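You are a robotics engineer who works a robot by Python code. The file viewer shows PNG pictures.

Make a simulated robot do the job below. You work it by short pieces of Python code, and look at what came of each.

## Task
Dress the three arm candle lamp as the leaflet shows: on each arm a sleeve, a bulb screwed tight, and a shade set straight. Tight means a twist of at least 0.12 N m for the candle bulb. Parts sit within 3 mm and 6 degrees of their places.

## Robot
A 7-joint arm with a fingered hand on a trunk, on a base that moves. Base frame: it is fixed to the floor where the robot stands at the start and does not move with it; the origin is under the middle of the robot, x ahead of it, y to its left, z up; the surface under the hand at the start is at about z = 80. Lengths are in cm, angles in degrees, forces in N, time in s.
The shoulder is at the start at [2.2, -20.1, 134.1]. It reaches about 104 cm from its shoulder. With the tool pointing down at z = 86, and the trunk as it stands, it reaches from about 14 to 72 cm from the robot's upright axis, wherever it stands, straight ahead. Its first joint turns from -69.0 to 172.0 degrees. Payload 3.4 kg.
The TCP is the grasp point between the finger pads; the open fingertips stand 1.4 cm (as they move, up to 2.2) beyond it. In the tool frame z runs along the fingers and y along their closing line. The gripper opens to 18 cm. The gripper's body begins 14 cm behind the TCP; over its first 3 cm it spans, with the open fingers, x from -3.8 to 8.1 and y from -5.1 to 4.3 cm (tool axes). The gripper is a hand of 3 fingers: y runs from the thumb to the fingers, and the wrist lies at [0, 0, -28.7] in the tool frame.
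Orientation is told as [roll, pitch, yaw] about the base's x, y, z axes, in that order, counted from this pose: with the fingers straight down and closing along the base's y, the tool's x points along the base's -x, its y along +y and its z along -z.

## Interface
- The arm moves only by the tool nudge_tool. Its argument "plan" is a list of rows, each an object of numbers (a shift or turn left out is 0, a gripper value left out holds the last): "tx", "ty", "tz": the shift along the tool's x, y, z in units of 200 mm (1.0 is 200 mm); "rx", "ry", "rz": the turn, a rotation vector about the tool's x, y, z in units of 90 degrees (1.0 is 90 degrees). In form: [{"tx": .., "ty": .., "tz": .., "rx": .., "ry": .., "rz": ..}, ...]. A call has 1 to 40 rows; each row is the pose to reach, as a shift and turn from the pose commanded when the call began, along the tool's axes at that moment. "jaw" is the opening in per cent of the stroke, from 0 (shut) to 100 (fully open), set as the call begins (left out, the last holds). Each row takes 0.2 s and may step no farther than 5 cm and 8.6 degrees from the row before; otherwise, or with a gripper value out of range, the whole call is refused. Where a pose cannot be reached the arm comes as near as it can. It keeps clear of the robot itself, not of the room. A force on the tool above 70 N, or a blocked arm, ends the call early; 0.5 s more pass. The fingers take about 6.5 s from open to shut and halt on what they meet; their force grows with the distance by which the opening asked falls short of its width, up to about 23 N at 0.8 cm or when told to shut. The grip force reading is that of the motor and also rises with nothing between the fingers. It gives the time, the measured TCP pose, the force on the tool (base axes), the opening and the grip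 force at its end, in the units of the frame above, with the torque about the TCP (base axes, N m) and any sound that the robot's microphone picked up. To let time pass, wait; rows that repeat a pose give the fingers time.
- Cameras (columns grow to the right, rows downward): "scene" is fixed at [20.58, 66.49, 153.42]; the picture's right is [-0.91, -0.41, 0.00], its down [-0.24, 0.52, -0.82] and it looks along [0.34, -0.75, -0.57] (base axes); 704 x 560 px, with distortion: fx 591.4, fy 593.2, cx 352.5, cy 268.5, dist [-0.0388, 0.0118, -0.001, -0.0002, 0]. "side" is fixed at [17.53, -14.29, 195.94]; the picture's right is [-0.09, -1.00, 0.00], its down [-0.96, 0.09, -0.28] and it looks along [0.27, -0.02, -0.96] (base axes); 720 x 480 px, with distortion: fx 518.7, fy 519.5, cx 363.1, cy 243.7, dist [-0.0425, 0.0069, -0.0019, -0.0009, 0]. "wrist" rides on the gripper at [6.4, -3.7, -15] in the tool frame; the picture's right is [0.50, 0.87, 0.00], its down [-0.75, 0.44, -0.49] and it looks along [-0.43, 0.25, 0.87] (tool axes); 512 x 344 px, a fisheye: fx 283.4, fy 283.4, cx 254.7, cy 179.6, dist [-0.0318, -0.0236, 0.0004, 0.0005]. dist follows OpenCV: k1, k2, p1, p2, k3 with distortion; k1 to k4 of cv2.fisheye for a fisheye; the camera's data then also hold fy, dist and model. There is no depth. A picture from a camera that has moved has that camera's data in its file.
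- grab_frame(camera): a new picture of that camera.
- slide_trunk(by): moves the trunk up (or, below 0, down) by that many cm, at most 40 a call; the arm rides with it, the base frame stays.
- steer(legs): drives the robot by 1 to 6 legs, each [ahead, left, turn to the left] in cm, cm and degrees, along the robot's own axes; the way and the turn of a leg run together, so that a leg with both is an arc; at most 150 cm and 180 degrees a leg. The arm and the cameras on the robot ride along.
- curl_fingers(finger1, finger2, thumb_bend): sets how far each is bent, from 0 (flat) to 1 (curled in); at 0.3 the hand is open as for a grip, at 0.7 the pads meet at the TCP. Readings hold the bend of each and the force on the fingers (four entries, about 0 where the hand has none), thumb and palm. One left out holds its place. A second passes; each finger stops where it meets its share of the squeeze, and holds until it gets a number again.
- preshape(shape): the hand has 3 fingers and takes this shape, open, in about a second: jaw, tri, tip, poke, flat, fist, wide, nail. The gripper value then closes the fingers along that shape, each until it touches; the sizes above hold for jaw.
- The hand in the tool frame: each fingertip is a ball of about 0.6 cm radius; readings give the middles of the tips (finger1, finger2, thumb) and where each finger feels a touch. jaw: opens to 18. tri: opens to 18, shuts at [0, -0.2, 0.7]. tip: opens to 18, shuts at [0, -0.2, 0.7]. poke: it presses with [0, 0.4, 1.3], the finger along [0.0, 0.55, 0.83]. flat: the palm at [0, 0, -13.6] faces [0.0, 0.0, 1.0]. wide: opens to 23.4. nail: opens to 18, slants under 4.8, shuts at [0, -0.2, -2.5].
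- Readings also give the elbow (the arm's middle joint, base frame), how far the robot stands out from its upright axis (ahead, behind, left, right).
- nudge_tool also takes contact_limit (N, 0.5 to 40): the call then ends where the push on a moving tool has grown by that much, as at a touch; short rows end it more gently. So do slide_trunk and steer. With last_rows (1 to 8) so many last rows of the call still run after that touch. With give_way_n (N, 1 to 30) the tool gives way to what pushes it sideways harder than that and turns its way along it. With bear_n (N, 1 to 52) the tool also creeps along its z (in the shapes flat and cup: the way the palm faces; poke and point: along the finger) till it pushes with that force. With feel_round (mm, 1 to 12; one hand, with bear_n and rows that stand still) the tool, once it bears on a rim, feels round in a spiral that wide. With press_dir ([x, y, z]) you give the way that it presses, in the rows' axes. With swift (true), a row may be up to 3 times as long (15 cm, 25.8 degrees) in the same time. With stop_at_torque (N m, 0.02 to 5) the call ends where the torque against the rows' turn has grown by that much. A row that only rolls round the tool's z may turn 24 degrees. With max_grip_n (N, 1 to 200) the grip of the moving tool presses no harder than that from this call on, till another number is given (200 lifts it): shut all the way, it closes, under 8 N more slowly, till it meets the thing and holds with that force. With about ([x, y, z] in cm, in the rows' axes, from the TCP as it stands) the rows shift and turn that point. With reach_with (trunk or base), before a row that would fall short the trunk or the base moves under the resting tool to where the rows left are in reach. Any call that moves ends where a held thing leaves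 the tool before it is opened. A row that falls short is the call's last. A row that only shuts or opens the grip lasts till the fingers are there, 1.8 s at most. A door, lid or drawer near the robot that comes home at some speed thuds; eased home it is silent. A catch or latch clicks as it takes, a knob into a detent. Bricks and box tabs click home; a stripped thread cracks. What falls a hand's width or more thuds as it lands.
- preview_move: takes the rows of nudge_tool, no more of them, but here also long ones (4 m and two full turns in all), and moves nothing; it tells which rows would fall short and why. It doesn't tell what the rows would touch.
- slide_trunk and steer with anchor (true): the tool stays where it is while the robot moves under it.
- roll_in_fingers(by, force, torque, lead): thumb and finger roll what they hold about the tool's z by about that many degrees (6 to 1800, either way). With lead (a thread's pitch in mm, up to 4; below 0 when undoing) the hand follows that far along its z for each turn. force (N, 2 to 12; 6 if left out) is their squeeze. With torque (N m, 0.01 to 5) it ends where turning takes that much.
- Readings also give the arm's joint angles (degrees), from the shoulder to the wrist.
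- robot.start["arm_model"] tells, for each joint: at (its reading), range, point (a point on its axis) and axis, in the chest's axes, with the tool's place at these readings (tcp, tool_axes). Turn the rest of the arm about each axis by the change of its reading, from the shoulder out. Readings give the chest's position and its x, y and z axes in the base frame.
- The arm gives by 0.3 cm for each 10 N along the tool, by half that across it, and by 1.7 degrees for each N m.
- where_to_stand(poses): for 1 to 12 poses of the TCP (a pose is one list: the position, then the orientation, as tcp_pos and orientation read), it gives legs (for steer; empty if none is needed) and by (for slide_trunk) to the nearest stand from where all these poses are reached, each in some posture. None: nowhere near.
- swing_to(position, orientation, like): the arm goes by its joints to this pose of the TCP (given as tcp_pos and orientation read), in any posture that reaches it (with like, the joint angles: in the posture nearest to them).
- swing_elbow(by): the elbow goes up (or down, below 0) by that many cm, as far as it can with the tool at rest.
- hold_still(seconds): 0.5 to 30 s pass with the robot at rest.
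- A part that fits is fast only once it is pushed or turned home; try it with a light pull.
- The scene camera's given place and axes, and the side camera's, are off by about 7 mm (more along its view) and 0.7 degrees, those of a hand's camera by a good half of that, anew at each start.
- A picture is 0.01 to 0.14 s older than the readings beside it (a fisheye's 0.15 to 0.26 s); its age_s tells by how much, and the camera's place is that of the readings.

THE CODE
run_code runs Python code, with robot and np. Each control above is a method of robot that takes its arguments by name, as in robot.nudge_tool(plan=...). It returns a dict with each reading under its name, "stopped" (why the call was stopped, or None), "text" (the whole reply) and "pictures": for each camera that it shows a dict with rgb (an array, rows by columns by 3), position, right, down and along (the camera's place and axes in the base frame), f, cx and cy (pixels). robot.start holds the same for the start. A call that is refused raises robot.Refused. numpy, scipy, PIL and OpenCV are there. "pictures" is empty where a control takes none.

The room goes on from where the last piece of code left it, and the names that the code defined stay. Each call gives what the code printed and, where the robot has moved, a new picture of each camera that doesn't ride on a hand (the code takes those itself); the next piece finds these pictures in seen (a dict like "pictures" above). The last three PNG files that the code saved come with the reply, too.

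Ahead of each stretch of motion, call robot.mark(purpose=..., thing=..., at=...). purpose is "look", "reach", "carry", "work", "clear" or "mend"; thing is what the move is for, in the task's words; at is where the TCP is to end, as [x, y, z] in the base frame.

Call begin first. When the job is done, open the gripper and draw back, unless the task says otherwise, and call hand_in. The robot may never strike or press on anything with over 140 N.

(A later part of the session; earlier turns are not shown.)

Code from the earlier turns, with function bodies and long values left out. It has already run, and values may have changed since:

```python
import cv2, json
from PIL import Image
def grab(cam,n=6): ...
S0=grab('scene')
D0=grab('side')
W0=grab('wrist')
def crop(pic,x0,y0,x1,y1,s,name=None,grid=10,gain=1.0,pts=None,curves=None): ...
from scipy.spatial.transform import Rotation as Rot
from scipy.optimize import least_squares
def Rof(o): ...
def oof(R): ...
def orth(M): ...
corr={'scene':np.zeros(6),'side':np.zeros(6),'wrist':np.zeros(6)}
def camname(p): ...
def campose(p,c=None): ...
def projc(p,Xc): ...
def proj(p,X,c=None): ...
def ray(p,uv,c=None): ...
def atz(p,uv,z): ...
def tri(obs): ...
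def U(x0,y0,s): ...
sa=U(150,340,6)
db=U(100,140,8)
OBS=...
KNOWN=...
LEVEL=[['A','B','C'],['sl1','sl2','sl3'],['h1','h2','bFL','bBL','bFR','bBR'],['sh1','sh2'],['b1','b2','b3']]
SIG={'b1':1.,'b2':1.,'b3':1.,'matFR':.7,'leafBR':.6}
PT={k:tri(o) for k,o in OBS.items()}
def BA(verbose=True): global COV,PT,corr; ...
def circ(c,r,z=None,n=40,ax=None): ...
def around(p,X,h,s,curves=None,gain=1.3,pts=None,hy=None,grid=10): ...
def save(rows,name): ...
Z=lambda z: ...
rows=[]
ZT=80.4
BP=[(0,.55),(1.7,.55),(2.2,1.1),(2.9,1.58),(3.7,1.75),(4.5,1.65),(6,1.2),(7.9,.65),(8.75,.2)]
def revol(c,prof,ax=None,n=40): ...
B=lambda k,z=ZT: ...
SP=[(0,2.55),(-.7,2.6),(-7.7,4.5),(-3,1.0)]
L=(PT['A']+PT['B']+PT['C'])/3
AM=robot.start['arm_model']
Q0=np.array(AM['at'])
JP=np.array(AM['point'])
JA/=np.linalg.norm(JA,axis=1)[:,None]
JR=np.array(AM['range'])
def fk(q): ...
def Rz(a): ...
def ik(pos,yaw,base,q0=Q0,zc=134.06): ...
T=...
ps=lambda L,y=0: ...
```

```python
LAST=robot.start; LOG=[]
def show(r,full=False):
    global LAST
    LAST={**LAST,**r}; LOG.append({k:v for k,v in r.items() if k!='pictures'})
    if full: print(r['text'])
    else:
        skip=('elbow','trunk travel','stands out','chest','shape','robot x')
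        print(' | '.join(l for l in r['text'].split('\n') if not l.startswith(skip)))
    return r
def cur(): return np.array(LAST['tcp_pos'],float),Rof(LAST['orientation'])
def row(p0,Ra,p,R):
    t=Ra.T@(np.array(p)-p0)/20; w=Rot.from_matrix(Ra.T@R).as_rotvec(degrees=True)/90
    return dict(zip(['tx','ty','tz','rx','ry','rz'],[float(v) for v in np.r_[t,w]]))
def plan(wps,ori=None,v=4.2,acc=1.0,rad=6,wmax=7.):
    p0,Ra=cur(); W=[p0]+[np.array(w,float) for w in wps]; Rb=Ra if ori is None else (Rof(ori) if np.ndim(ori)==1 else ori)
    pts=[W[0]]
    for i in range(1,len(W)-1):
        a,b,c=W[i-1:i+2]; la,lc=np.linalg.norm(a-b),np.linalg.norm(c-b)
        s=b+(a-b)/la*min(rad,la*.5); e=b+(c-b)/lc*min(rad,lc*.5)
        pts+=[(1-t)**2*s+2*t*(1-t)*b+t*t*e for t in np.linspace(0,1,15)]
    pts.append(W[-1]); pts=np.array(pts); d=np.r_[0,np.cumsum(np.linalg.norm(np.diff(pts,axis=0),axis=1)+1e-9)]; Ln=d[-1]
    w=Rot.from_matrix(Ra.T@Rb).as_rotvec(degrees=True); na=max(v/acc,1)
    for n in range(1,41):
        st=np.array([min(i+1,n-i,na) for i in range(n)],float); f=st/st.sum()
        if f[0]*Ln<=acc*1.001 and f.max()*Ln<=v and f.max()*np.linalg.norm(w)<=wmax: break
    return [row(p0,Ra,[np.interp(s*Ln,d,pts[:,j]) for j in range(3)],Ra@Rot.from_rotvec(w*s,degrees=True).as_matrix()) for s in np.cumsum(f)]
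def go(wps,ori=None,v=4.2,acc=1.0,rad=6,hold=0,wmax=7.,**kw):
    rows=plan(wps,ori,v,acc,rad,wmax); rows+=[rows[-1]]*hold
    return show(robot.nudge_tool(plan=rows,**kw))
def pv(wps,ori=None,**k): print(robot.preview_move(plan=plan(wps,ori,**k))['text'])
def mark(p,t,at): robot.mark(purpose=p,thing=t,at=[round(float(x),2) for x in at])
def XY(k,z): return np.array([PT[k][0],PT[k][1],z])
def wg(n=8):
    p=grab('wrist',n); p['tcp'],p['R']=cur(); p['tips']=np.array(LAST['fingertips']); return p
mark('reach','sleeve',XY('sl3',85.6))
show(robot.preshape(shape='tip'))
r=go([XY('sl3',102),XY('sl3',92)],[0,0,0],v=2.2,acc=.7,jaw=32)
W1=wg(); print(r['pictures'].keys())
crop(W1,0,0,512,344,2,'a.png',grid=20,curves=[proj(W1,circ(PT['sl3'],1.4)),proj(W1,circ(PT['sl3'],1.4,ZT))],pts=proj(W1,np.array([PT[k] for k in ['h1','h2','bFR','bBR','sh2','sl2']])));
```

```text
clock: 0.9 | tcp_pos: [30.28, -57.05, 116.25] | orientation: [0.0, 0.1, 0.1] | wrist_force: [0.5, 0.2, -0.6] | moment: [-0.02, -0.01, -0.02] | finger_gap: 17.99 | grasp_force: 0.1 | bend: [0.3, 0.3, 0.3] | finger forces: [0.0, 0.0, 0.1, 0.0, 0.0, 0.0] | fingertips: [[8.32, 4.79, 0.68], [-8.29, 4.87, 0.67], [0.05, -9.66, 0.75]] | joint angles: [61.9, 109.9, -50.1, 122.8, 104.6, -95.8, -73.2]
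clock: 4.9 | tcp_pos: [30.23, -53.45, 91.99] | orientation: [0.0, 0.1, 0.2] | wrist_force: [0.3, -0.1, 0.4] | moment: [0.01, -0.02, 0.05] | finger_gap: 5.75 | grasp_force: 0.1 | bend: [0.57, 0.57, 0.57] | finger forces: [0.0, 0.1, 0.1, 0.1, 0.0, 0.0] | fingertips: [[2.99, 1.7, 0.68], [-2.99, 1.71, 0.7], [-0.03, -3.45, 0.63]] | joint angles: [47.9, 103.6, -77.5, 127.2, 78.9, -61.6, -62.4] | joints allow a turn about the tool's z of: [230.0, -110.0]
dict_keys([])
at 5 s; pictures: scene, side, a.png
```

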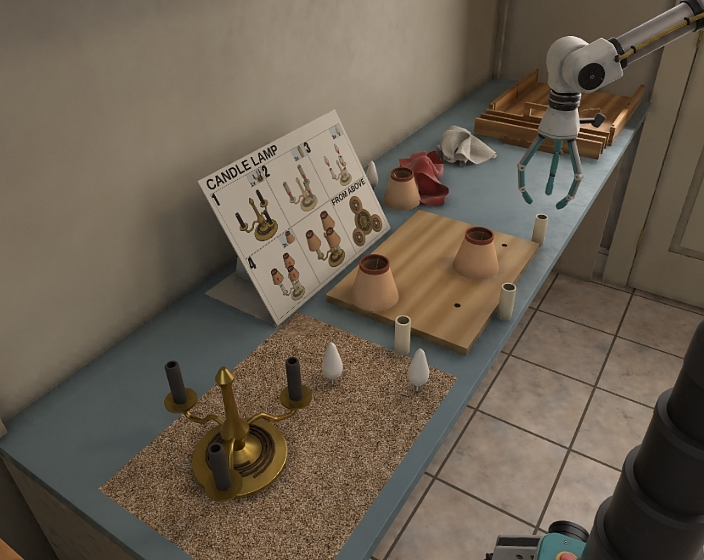

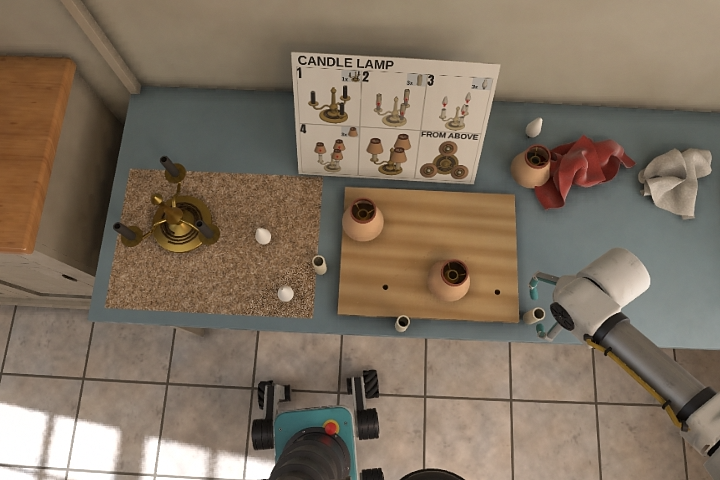

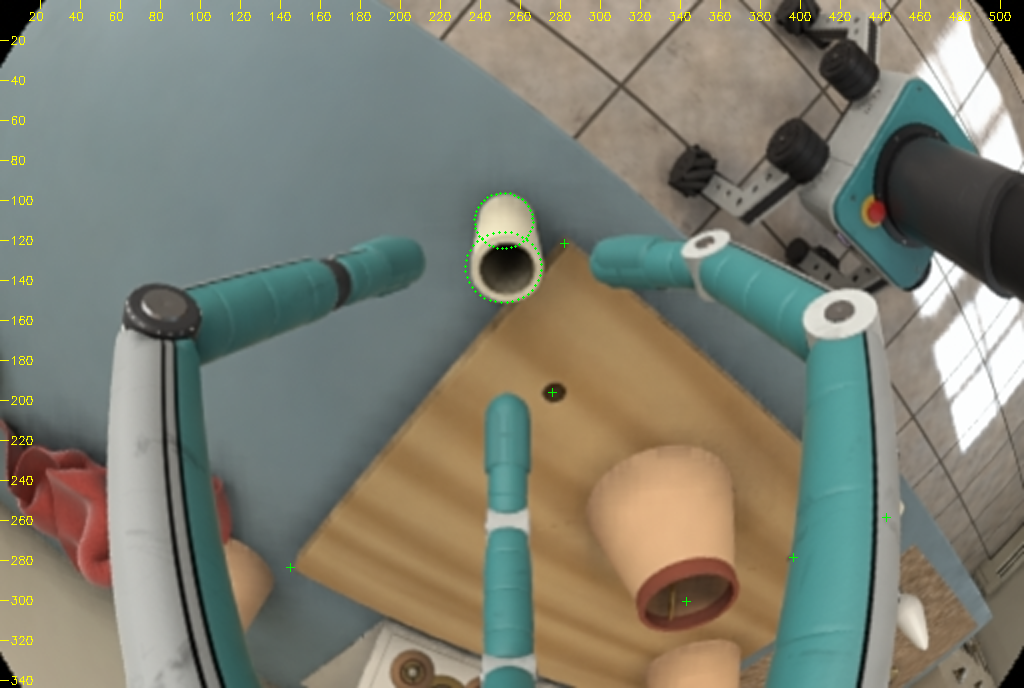

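```python
from scipy.ndimage import map_coordinates, gaussian_filter1d
def edgepts(p,u,nrm,w=3,sign=0,thr=3,ch=None):
    s=np.arange(-w-1,w+1.01,.2); q=u[:,None,:]+s[None,:,None]*nrm[:,None,:]
    im=p['f32']; g=im.mean(2) if ch is None else im@np.array(ch,np.float32)
    v=map_coordinates(g,[q[...,1],q[...,0]],order=3,mode='nearest'); d=gaussian_filter1d(v,2,axis=1,order=1)/.2
    d=np.abs(d) if sign==0 else d*sign; d[:,:5]=0; d[:,-5:]=0; i=d.argmax(1); m=d.max(1); ok=(m>thr)&(i>5)&(i<len(s)-6)
    k=np.arange(len(i)); a,b,c=d[k,np.maximum(i-1,0)],d[k,i],d[k,np.minimum(i+1,len(s)-1)]; off=s[i]+.2*.5*(a-c)/(a-2*b+c-1e-9)
    return u+off[:,None]*nrm,ok,m
def fitcirc(p,c,r,sign=0,arc=None,w=3,free_r=True,ax=None,thr=3,ch=None,verbose=True):
    # arc: (centre angle, half width) in degrees, 0 = the side facing the camera
    c=np.array(c,float).copy(); o,_=campose(p)
    for it in range(3):
        X=circ(c,r,n=72,ax=ax); e=(X-c)/r
        if arc is not None:
            a=(np.degrees(np.arctan2(e[:,1],e[:,0])-np.arctan2(o[1]-c[1],o[0]-c[0]))-arc[0]+180)%360-180; e=e[np.abs(a)<=arc[1]]
        t=np.cross([0,0,1.] if ax is None else ax,e); u=proj(p,c+r*e); tu=proj(p,c+r*e+.01*t)-u; n=np.stack([tu[:,1],-tu[:,0]],1); n/=np.linalg.norm(n,axis=1)[:,None]
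        n*=np.sign(((u-proj(p,c))*n).sum(1))[:,None]
        E,ok,m=edgepts(p,u,n,w if it==0 else min(w,1.6),sign,thr,ch)
        f=lambda x:((proj(p,c+[x[0],x[1],0]+(r+(x[2] if free_r else 0))*e[ok])-E[ok])*n[ok]).sum(1)
        s=least_squares(f,np.zeros(3),loss='soft_l1',f_scale=.3); c[:2]+=s.x[:2]; r+=s.x[2] if free_r else 0
    if verbose: print('  fit',camname(p),c,'r %.3f'%r,'n',ok.sum(),'/',len(ok),'rms %.2f'%np.std(s.fun))
    return c,r
def refit(k,p,r,sign,**kw):
    c,rr=fitcirc(p,PT[k],r,sign,**kw); u=proj(p,c)
    OBS[k]=[(q,v) for q,v in OBS[k] if q is not p]+[(p,u)]
for k in 'ABC':
    for p in(S0,D0): refit(k,p,.58,1,w=1.5)
    SIG[k]=.2
for k in['sl1','sl2','sl3']:
    for p in(S0,D0,W0): refit(k,p,1.03,1,w=1.5)
    SIG[k]=.25
refit('sl3',W1,1.03,1); fitcirc(W1,PT['sl3'],1.4,-1,arc=(180,90)); fitcirc(W1,XY('sl3',ZT),1.4,-1,arc=(0,80))
for k in['h1','h2']:
    for p in(S0,D0,W0): refit(k,p,.6,1,w=1.5)
    SIG[k]=.25
refit('h2',W1,.6,1)
BA()
tw=lambda p:p['tcp']+p['tips']@p['R'].T
def sph(p,X,r,n=30):
    o,_=campose(p); return circ(X,r,ax=X-o,n=n)
crop(W1,170,85,340,225,7,'a.png',curves=[proj(W1,sph(W1,t,.6)) for t in tw(W1)],pts=proj(W1,tw(W1)));
```

```text
fit scene [69.37 22.39 94.62] r 0.635 n 69 / 72 rms 0.38
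  fit side [69.38 22.52 94.62] r 0.702 n 67 / 72 rms 0.48
  fit scene [54.19 14.78 94.64] r 0.706 n 67 / 72 rms 0.40
  fit side [54.16 14.92 94.64] r 0.571 n 66 / 72 rms 0.09
  fit scene [55.24 31.82 94.63] r 0.594 n 72 / 72 rms 0.07
  fit side [55.32 31.94 94.63] r 0.748 n 67 / 72 rms 0.52
  fit scene [45.99 -8.25 87.08] r 1.017 n 72 / 72 rms 0.08
  fit side [46.03 -8.26 87.08] r 1.012 n 72 / 72 rms 0.06
  fit wrist [46.08 -8.25 87.08] r 0.867 n 72 / 72 rms 0.10
  fit scene [ 31.43 -24.88  87.09] r 1.007 n 72 / 72 rms 0.10
  fit side [ 31.5  -24.92  87.09] r 1.016 n 72 / 72 rms 0.06
  fit wrist [ 31.49 -24.82  87.09] r 0.966 n 72 / 72 rms 0.07
  fit scene [ 30.34 -53.49  87.09] r 0.955 n 72 / 72 rms 0.10
  fit side [ 30.35 -53.49  87.09] r 1.023 n 72 / 72 rms 0.07
  fit wrist [ 30.37 -53.41  87.09] r 0.984 n 72 / 72 rms 0.09
  fit wrist [ 30.32 -53.31  87.09] r 1.020 n 72 / 72 rms 0.12
  fit wrist [ 30.32 -53.32  87.09] r 1.338 n 36 / 36 rms 0.14
  fit wrist [ 30.27 -53.37  80.4 ] r 1.316 n 32 / 32 rms 0.13
  fit scene [ 40.06 -22.3   81.98] r 0.593 n 72 / 72 rms 0.06
  fit side [ 40.08 -22.3   81.98] r 0.577 n 72 / 72 rms 0.07
  fit wrist [ 40.12 -22.26  81.98] r 0.539 n 72 / 72 rms 0.09
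  fit scene [ 36.55 -46.97  81.98] r 0.550 n 72 / 72 rms 0.04
  fit side [ 36.59 -46.93  81.98] r 0.589 n 72 / 72 rms 0.07
  fit wrist [ 36.66 -46.88  81.98] r 0.580 n 72 / 72 rms 0.12
  fit wrist [ 36.56 -46.8   81.98] r 0.596 n 72 / 72 rms 0.13
{'scene': array([ 0.2 ,  0.66,  0.7 , -0.13, -0.57,  0.59]), 'side': array([ 0.58, -0.34,  0.97, -0.01,  0.23,  0.21]), 'wrist': array([-0.11,  0.24,  0.2 ,  0.28,  0.67,  0.04])} 20.01275574660174
{'scene': array([0.38, 0.27, 0.55, 0.12, 0.16, 0.13]), 'side': array([0.31, 0.28, 0.34, 0.16, 0.18, 0.17]), 'wrist': array([0.06, 0.07, 0.09, 0.09, 0.1 , 0.16])}
A [69.2  22.59 94.84] [0.32 0.36 0.14] [[0.0, -0.0], [-0.0, 0.0]]
B [54.05 15.   94.85] [0.25 0.31 0.14] [[0.1, 0.1], [-0.0, -0.2]]
C [55.13 31.99 94.85] [0.3  0.39 0.15] [[-0.1, -0.0], [0.0, 0.1]]
sl1 [45.94 -8.14 87.17] [0.18 0.21 0.15] [[-0.0, -0.1], [-0.0, -0.0], [0.1, -0.1]]
sl2 [ 31.39 -24.78  87.18] [0.11 0.14 0.15] [[-0.1, -0.1], [-0.1, 0.1], [-0.1, -0.1]]
sl3 [ 30.29 -53.34  87.18] [0.07 0.06 0.15] [[-0.0, -0.1], [-0.2, -0.0], [0.1, -0.0], [-0.1, -0.0]]
h1 [ 39.99 -22.18  82.05] [0.14 0.16 0.16] [[-0.0, 0.1], [-0.0, -0.0], [-0.0, -0.1]]
h2 [ 36.51 -46.81  82.04] [0.1  0.09 0.16] [[-0.2, -0.0], [-0.0, -0.0], [0.1, -0.2], [-0.0, 0.0]]
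sh1 [ 55.73 -18.72  89.75] [0.19 0.19 0.14] [[0.3, 0.3], [0.1, -0.2], [0.1, 0.4]]
sh2 [ 40.24 -36.44  89.76] [0.11 0.12 0.14] [[-0.0, 0.4], [0.4, 0.2], [-0.0, 0.4]]
sh3 [ 65.43 -59.41  88.28] [0.23 0.14 0.24] [[-0.0, 0.1], [-0.1, 0.0]]
bFL [ 35.04 -11.11  82.05] [0.16 0.21 0.17] [[0.2, 0.1], [-0.1, -0.1], [-0.3, -0.1]]
bBL [ 64.57 -15.34  82.04] [0.25 0.22 0.16] [[-0.1, 0.1], [0.1, 0.1]]
bFR [ 29.43 -50.6   82.  ] [0.09 0.09 0.17] [[0.2, -0.5], [0.2, -0.3], [0.4, 0.2]]
bBR [ 58.97 -54.76  82.03] [0.18 0.13 0.17] [[0.1, 0.1], [0.0, 0.2]]
leafBR [ 62.98 -45.84  80.67] [0.22 0.17 0.24] [[-0.3, -0.4], [-0.3, 0.3], [-0.2, -0.3]]
matFR [34.79 -5.4  80.55] [0.19 0.25 0.23] [[0.1, -0.2], [-0.4, 0.3], [-0.5, 0.0]]
b3 [ 74.34 -61.53  89.23] [0.33 0.23 0.21] [[-0.1, -0.2], [0.1, -0.3]]
b1 [53.57  3.98 89.23] [0.26 0.31 0.21] [[-0.0, 0.1], [0.1, -0.3], [0.2, -0.4]]
b2 [40.16 -0.43 89.23] [0.23 0.29 0.21] [[0.4, -0.2], [-0.4, -0.5]]
[[-0.1, 0.1], [0.7, 0.1], [0.2, 0.6], [0.3, -0.6], [0.2, 0.6], [-0.5, 0.3], [0.6, 0.2], [-0.5, 1.3]]
at 5 s; pictures: a.png
```

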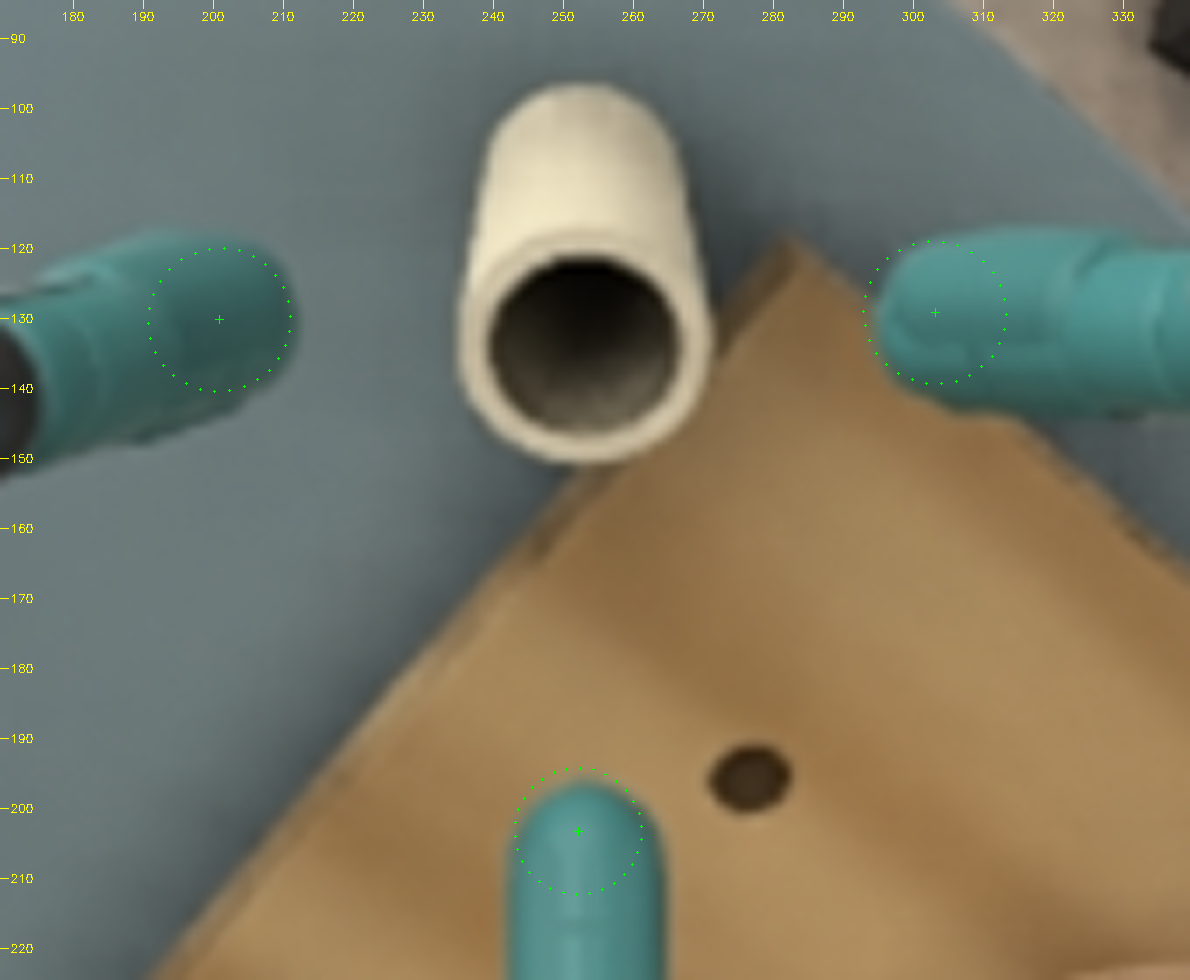

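```python
OBS['A']=[(S0,sa(127,148)),(D0,db(512,155))];OBS['B']=[(S0,sa(853,125)),(D0,db(795,673))];OBS['C']=[(S0,sa(391,650)),(D0,db(138,690))]
for k in 'ABC': SIG[k]=.25
t=tw(W1); KNOWN+=[(W1,t[0],proj(W1,t[0])+[1.2,.3],1.),(W1,t[1],proj(W1,t[1])+[1.2,.9],1.),(W1,t[2],proj(W1,t[2])+[1.2,.3],1.)]
BA(False); print(PT['sl3'],PT['A'])
mark('reach','sleeve',XY('sl3',85.4))
go([XY('sl3',85.4)],[0,0,0],v=1.6,acc=.6,jaw=22)
show(robot.nudge_tool(plan=[{}],jaw=0,max_grip_n=8),True)
W2=wg()
crop(W2,170,85,340,225,7,'a.png',curves=[proj(W2,circ(PT['sl3'],1.02)),proj(W2,circ(PT['sl3'],1.35,ZT))],pts=proj(W2,tw(W2)));
```

```text
{'scene': array([ 0.17,  0.8 ,  0.7 , -0.07, -0.57,  0.62]), 'side': array([ 0.63, -0.32,  0.93,  0.02,  0.21,  0.24]), 'wrist': array([-0.17,  0.21,  0.21,  0.27,  0.66,  0.06])} 20.34959185700517
{'scene': array([0.38, 0.28, 0.55, 0.12, 0.16, 0.13]), 'side': array([0.31, 0.28, 0.34, 0.15, 0.17, 0.17]), 'wrist': array([0.04, 0.04, 0.08, 0.09, 0.1 , 0.15])}
[ 30.31 -53.39  87.13] [69.35 22.53 94.67]
clock: 6.7 | tcp_pos: [30.36, -53.28, 85.52] | orientation: [0.0, 0.1, 0.1] | wrist_force: [0.5, -0.5, -0.4] | moment: [-0.01, -0.03, 0.01] | finger_gap: 4.0 | grasp_force: 0.0 | bend: [0.61, 0.61, 0.61] | finger forces: [0.1, 0.1, 0.0, 0.0, 0.1, 0.0] | fingertips: [[2.26, 1.39, 0.66], [-2.29, 1.31, 0.67], [-0.05, -2.7, 0.68]] | joint angles: [43.3, 98.0, -82.1, 122.4, 71.9, -54.7, -59.3] | joints allow a turn about the tool's z of: [230.0, -110.0]
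clock: 8.2
tcp_pos: [30.36, -53.28, 85.52]
orientation: [0.0, 0.1, 0.1]
wrist_force: [-0.4, 1.1, -0.7]
mean force: [0.15, -0.09, 0.18]
moment: [0.01, 0.0, -0.01]
finger_gap: 2.27
grasp_force: 8.1
shape: tip
bend: [0.65, 0.65, 0.65]
finger forces: [6.7, 6.7, 0.0, 0.0, 6.8, 0.0]
fingertips: [[1.61, 0.92, 0.65], [-1.49, 0.92, 0.77], [-0.04, -1.6, 0.69]]
touch: [[1.24, 0.8, 0.77], [-1.12, 0.77, 0.7], [0.04, -1.22, 0.61]]
joint angles: [43.3, 98.0, -82.1, 122.4, 71.9, -54.7, -59.3]
elbow: [1.2, -58.64, 136.23]
joints allow a turn about the tool's z of: [230.0, -110.0]
trunk travel left (down, up): [-44.7, 9.6]
robot x, y, heading: [-0.2, 0.29, 0.0]
stands out: [36.7, 25.7, 23.8, 66.4]
chest position: [0.29, -0.85, 134.01]
chest axes: [[1.0, 0.0, -0.0062], [0.0, 1.0, 0.0063], [0.0062, -0.0063, 1.0]]
at 8 s; pictures: scene, side, a.png
```

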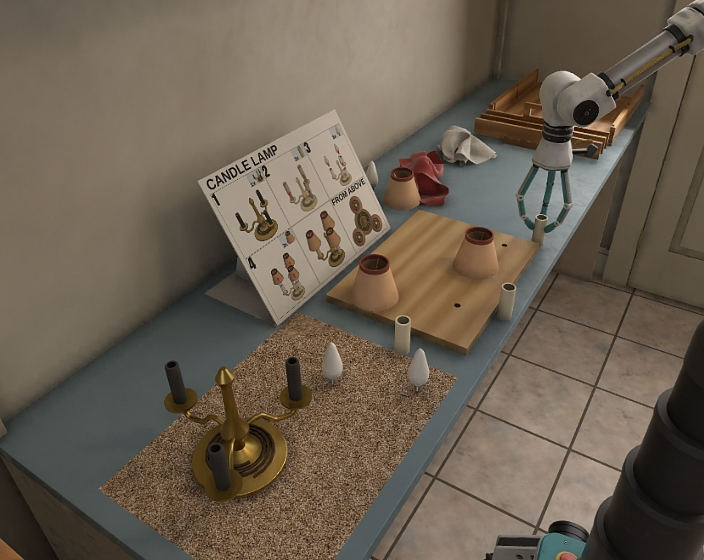

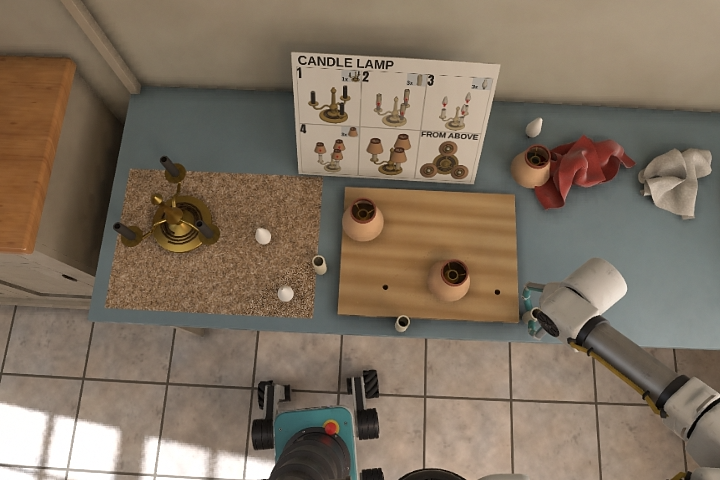

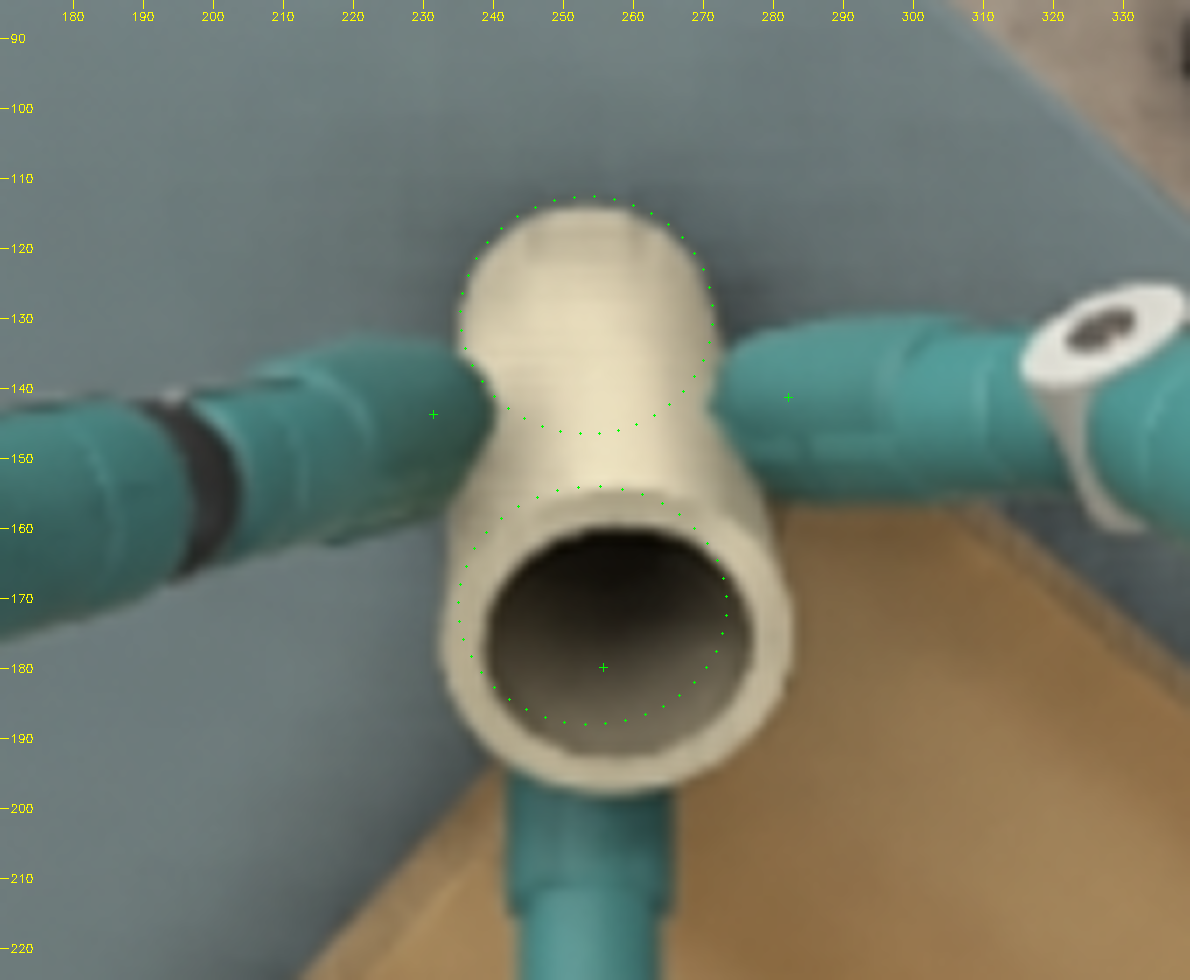

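```python
mark('carry','sleeve',XY('A',93.3))
go([[30.36,-53.28,97],[38,-47,106]],[0,0,0],v=3.6,acc=.8)
show(robot.steer(legs=[[6,22,0]]),True)
W3=wg(); S3=grab('scene',3); D3=grab('side',3)
crop(W3,0,0,512,344,2,'a.png',grid=20,pts=proj(W3,np.array([PT[k] for k in PT])));
pv([XY('A',108)],[0,0,0])
```

```text
clock: 11.0 | tcp_pos: [37.86, -47.15, 106.1] | orientation: [0.0, -0.2, -0.4] | wrist_force: [0.5, 0.1, -0.2] | moment: [-0.03, -0.01, 0.01] | finger_gap: 2.39 | grasp_force: 7.9 | bend: [0.65, 0.65, 0.65] | finger forces: [7.5, 7.8, 0.0, 0.1, 6.3, 0.1] | fingertips: [[1.55, 1.03, 0.7], [-1.49, 0.92, 0.77], [0.03, -1.61, 0.6]] | touch: [[1.22, 0.76, 0.69], [-1.06, 0.79, 0.73], [-0.03, -1.18, 0.65]] | joint angles: [58.0, 94.2, -57.0, 128.7, 91.8, -89.3, -54.4] | joints allow a turn about the tool's z of: [220.0, -110.0]
clock: 13.3
tcp_pos: [43.83, -25.21, 106.06]
orientation: [0.0, -0.2, -0.5]
wrist_force: [0.3, 0.0, -0.1]
moment: [-0.01, 0.0, -0.03]
finger_gap: 2.09
grasp_force: 7.7
shape: tip
bend: [0.65, 0.65, 0.66]
finger forces: [8.0, 8.0, 0.0, 0.0, 5.9, 0.0]
fingertips: [[1.55, 1.03, 0.7], [-1.49, 0.92, 0.77], [0.05, -1.54, 0.73]]
touch: [[1.23, 0.73, 0.69], [-1.07, 0.81, 0.64], [-0.03, -1.24, 0.72]]
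joint angles: [58.0, 94.2, -57.0, 128.8, 91.7, -89.3, -54.3]
elbow: [9.02, -36.96, 135.69]
trunk travel left (down, up): [-44.5, 9.7]
robot x, y, heading: [5.98, 22.09, 0.0]
stands out: [44.3, 28.4, 25.5, 66.8]
chest position: [6.32, 21.22, 134.08]
chest axes: [[1.0, -0.0016, -0.0066], [0.0016, 1.0, 0.0058], [0.0066, -0.0058, 1.0]]
every row is in reach
fingertips at the last pose, as now bent (base frame): [[67.7, 23.5, 107.3], [70.7, 23.4, 107.3], [69.2, 20.9, 107.3]]
at 13 s; pictures: scene, side, a.png
```

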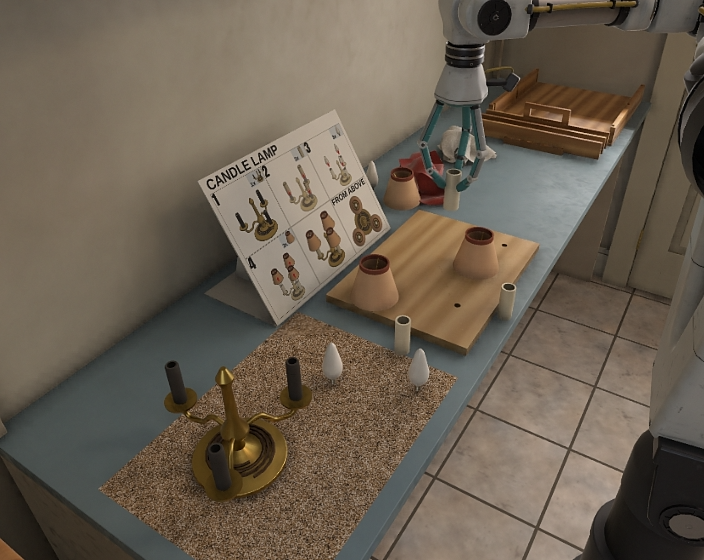

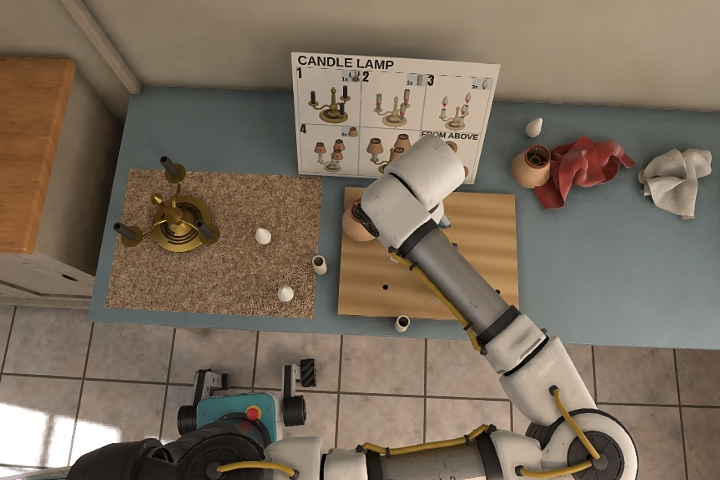

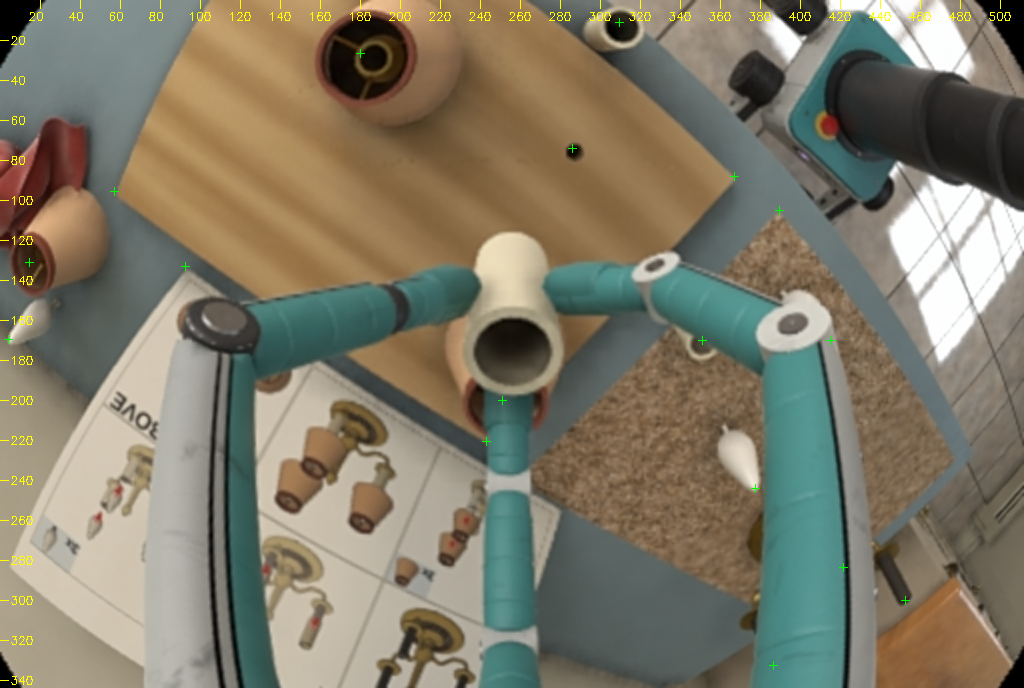

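```python
DP={}
def campose(p,c=None):
    c=c or corr; k=c[camname(p)]
    if '_R' not in p: p['_R']=orth(np.stack([p['right'],p['down'],p['along']],1))
    R=p['_R']; d=c.get(id(p))
    if d is not None: k=k+d
    return p['position']+R@k[:3], R@cv2.Rodrigues(np.radians(k[3:]))[0]
def BA(verbose=True,only=None):
    global corr
    keys=list(OBS)
    for k in keys:
        if k not in PT: PT[k]=tri(OBS[k])
    pics={id(p):p for k in keys for p,u in OBS[k]}; wp=[i for i,p in pics.items() if camname(p)=='wrist']; names=['scene','side','wrist']+wp; n0=6*len(names)
    G={i:[(j,u,SIG.get(k,.35)) for j,k in enumerate(keys) for p,u in OBS[k] if id(p)==i] for i in pics}
    G={i:(np.array([a[0] for a in g]),np.array([a[1] for a in g]),np.array([a[2] for a in g])) for i,g in G.items()}
    def unpack(x): return {n:x[6*i:6*i+6] for i,n in enumerate(names)},x[n0:].reshape(-1,3)
    def res(x):
        c,P=unpack(x); r=[((proj(pics[i],P[j],c)-u)/s[:,None]).ravel() for i,(j,u,s) in G.items()]
        r+=[(proj(p,X,{n:c[n] for n in names[:3]})-u)/s for p,X,u,s in KNOWN]
        for g in LEVEL:
            z=np.array([P[keys.index(k)][2] for k in g]); r.append((z-z.mean())/.04)
        r+=[c[n]/[.6,.6,1.,.6,.6,.6] for n in('scene','side')]+[c['wrist']/[.3,.3,.5,.35,.35,.35]]+[c[i]/[.06,.06,.06,.12,.12,.12] for i in wp]
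        return np.concatenate(r)
    x0=np.concatenate([corr.get(n,np.zeros(6)) for n in names]+[PT[k] for k in keys])
    s=least_squares(res,x0,loss='soft_l1',f_scale=2,max_nfev=15); corr,P=unpack(s.x); PT.update({k:P[i].copy() for i,k in enumerate(keys)})
    sdc,sdp=unpack(np.sqrt(np.diag(np.linalg.inv(s.jac.T@s.jac))))
    print('cost %.1f'%s.cost,[corr[n] for n in names[:3]],'sdw',sdc['wrist']); print('pose deltas',[corr[i] for i in wp[-4:]])
    if verbose:
        for i,k in enumerate(keys):
            if only is None or k in only: print(k,PT[k],sdp[i],[np.round(proj(p,PT[k])-u,1).tolist() for p,u in OBS[k]])
refit('h1',W3,.6,1); refit('sl2',W3,1.02,1)
w2=U(0,0,2)
save([[around(W3,PT[k],12,12,pts=PT[k],grid=5) for k in ks] for ks in(['bFL','bBR','leafBR','matFR'],['b1','b3','C','sl1'])],'a.png')
def held(p,top,bot,rt=1.02,rb=1.33,w=5):
    # top, bot: first guesses in the tool frame
    q={k:v for k,v in p.items()}; T=lambda x:p['tcp']+p['R']@np.array(x); I=lambda X:p['R'].T@(X-p['tcp'])
    a,ra=fitcirc(q,T(top),rt,1,w=w); b,rb_=fitcirc(q,T(bot),rb,-1,arc=(0,85),w=3,free_r=False,ch=[0,.3,.7])
    d=a-b; print('tool top',I(a),'bot',I(b),' lean x,y deg',np.degrees(d[:2]/d[2])); return I(a),I(b)
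held(W2,[-.1,.1,-1.61],[0,0,5.1]); H=held(W3,[-.1,.1,-1.61],[0,0,5.1])
TT=lambda p,x:p['tcp']+p['R']@np.array(x)
cv=lambda p,H:[circ(TT(p,H[0]),1.02),circ(TT(p,H[1]),1.34)]
save([[around(W3,W3['tcp'],50,6,cv(W3,H)),around(S3,W3['tcp'],30,10,cv(W3,H))]],'b.png')
```

```text
fit wrist [ 40.18 -21.96  81.99] r 0.565 n 72 / 72 rms 0.18
  fit wrist [ 31.57 -24.55  87.13] r 1.005 n 72 / 72 rms 0.07
  fit wrist [ 30.49 -53.05  87.13] r 1.029 n 72 / 72 rms 0.22
  fit wrist [ 30.39 -53.35  80.42] r 1.330 n 34 / 34 rms 0.17
tool top [-0.13  0.23 -1.61] bot [-0.04 -0.07  5.1 ]  lean x,y deg [0.89 2.52]
  fit wrist [ 43.89 -25.   107.67] r 1.041 n 72 / 72 rms 0.14
  fit wrist [ 43.84 -25.02 100.96] r 1.330 n 34 / 34 rms 0.13
tool top [-0.07  0.21 -1.61] bot [0.01 0.19 5.1 ]  lean x,y deg [0.5  0.18]
at 13 s; pictures: a.png, b.png
```

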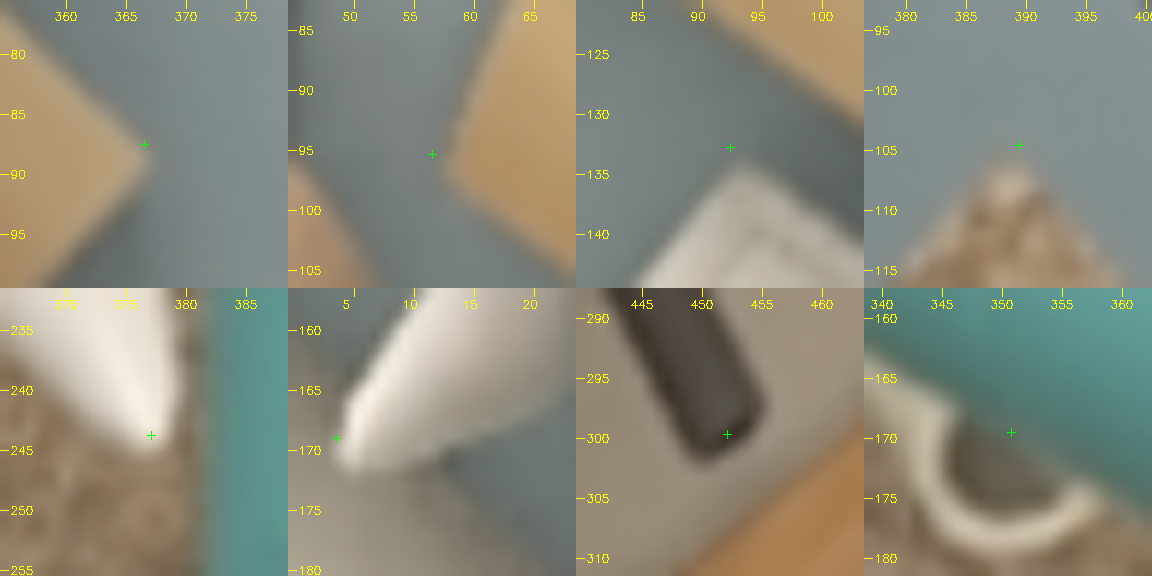

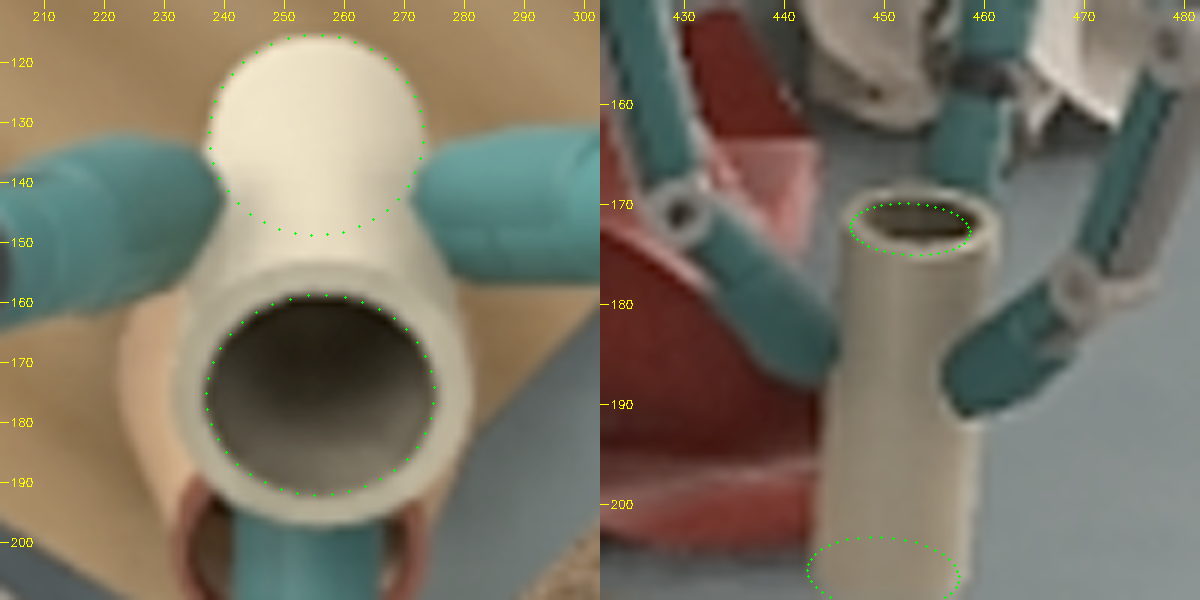

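```python
OBS['bFL'].append((W3,np.array([367.2,89.0]))); OBS['bBR'].append((W3,np.array([57.2,98.0]))); OBS['leafBR'].append((W3,np.array([93.2,133.8]))); OBS['matFR'].append((W3,np.array([389.,105.2])))
OBS['b3'].append((W3,np.array([4.2,171.]))); OBS['b1'].append((W3,np.array([377.3,244.5])))
BA(only=['A','B','C'])
go([XY('A',108.5)],[0,0,0],v=4.4,acc=.9)
W4=wg(); S4=grab('scene',3); D4=grab('side',3)
crop(W4,0,0,512,344,2,'a.png',grid=20,pts=proj(W4,np.array([PT[k] for k in PT])))
H=held(W4,H[0],H[1])
save([[around(W4,W4['tcp']-Z(6),50,6,cv(W4,H)+[circ(PT['A'],.58),circ(PT['A'],.92)],gain=1.6),around(S4,W4['tcp']-Z(6),60,5,cv(W4,H))]],'b.png')
```

```text
cost 24.9 [array([-0.04,  1.05,  0.04, -0.03, -0.61,  0.67]), array([ 0.46, -0.2 ,  0.47,  0.13,  0.18,  0.23]), array([-0.13,  0.19,  0.17,  0.19,  0.54,  0.07])] sdw [0.06 0.06 0.08 0.17 0.15 0.14]
pose deltas [array([ 0.03,  0.01, -0.02, -0.01,  0.04, -0.03]), array([-0.02, -0.04, -0.  ,  0.08,  0.01,  0.08]), array([-0.  , -0.  ,  0.  ,  0.01,  0.  , -0.01])]
A [69.61 22.99 94.57] [0.25 0.26 0.15] [[0.0, -0.1], [-0.1, 0.0]]
B [54.3  15.45 94.59] [0.2  0.23 0.14] [[0.0, 0.1], [0.0, -0.1]]
C [55.42 32.47 94.59] [0.23 0.28 0.15] [[-0.0, 0.0], [0.0, 0.0]]
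clock: 17.7 | tcp_pos: [69.49, 22.9, 108.48] | orientation: [0.1, -0.3, 0.0] | wrist_force: [-0.1, -0.1, -0.7] | moment: [-0.01, 0.0, -0.01] | finger_gap: 2.14 | grasp_force: 8.1 | bend: [0.65, 0.65, 0.66] | finger forces: [8.3, 8.1, 0.0, 0.0, 6.4, 0.1] | fingertips: [[1.55, 1.03, 0.7], [-1.49, 0.92, 0.77], [-0.01, -1.46, 0.68]] | touch: [[1.25, 0.76, 0.67], [-1.04, 0.82, 0.67], [0.0, -1.12, 0.67]] | joint angles: [84.6, 14.4, -76.5, 82.3, 82.3, -101.0, -23.6] | joints allow a turn about the tool's z of: [200.0, -140.0]
  fit wrist [ 69.56  22.97 110.09] r 1.035 n 72 / 72 rms 0.15
  fit wrist [ 69.54  22.9  103.38] r 1.330 n 34 / 34 rms 0.15
tool top [-0.08  0.07 -1.61] bot [-0.02 -0.01  5.1 ]  lean x,y deg [0.18 0.6 ]
at 18 s; pictures: scene, side, a.png, b.png
```

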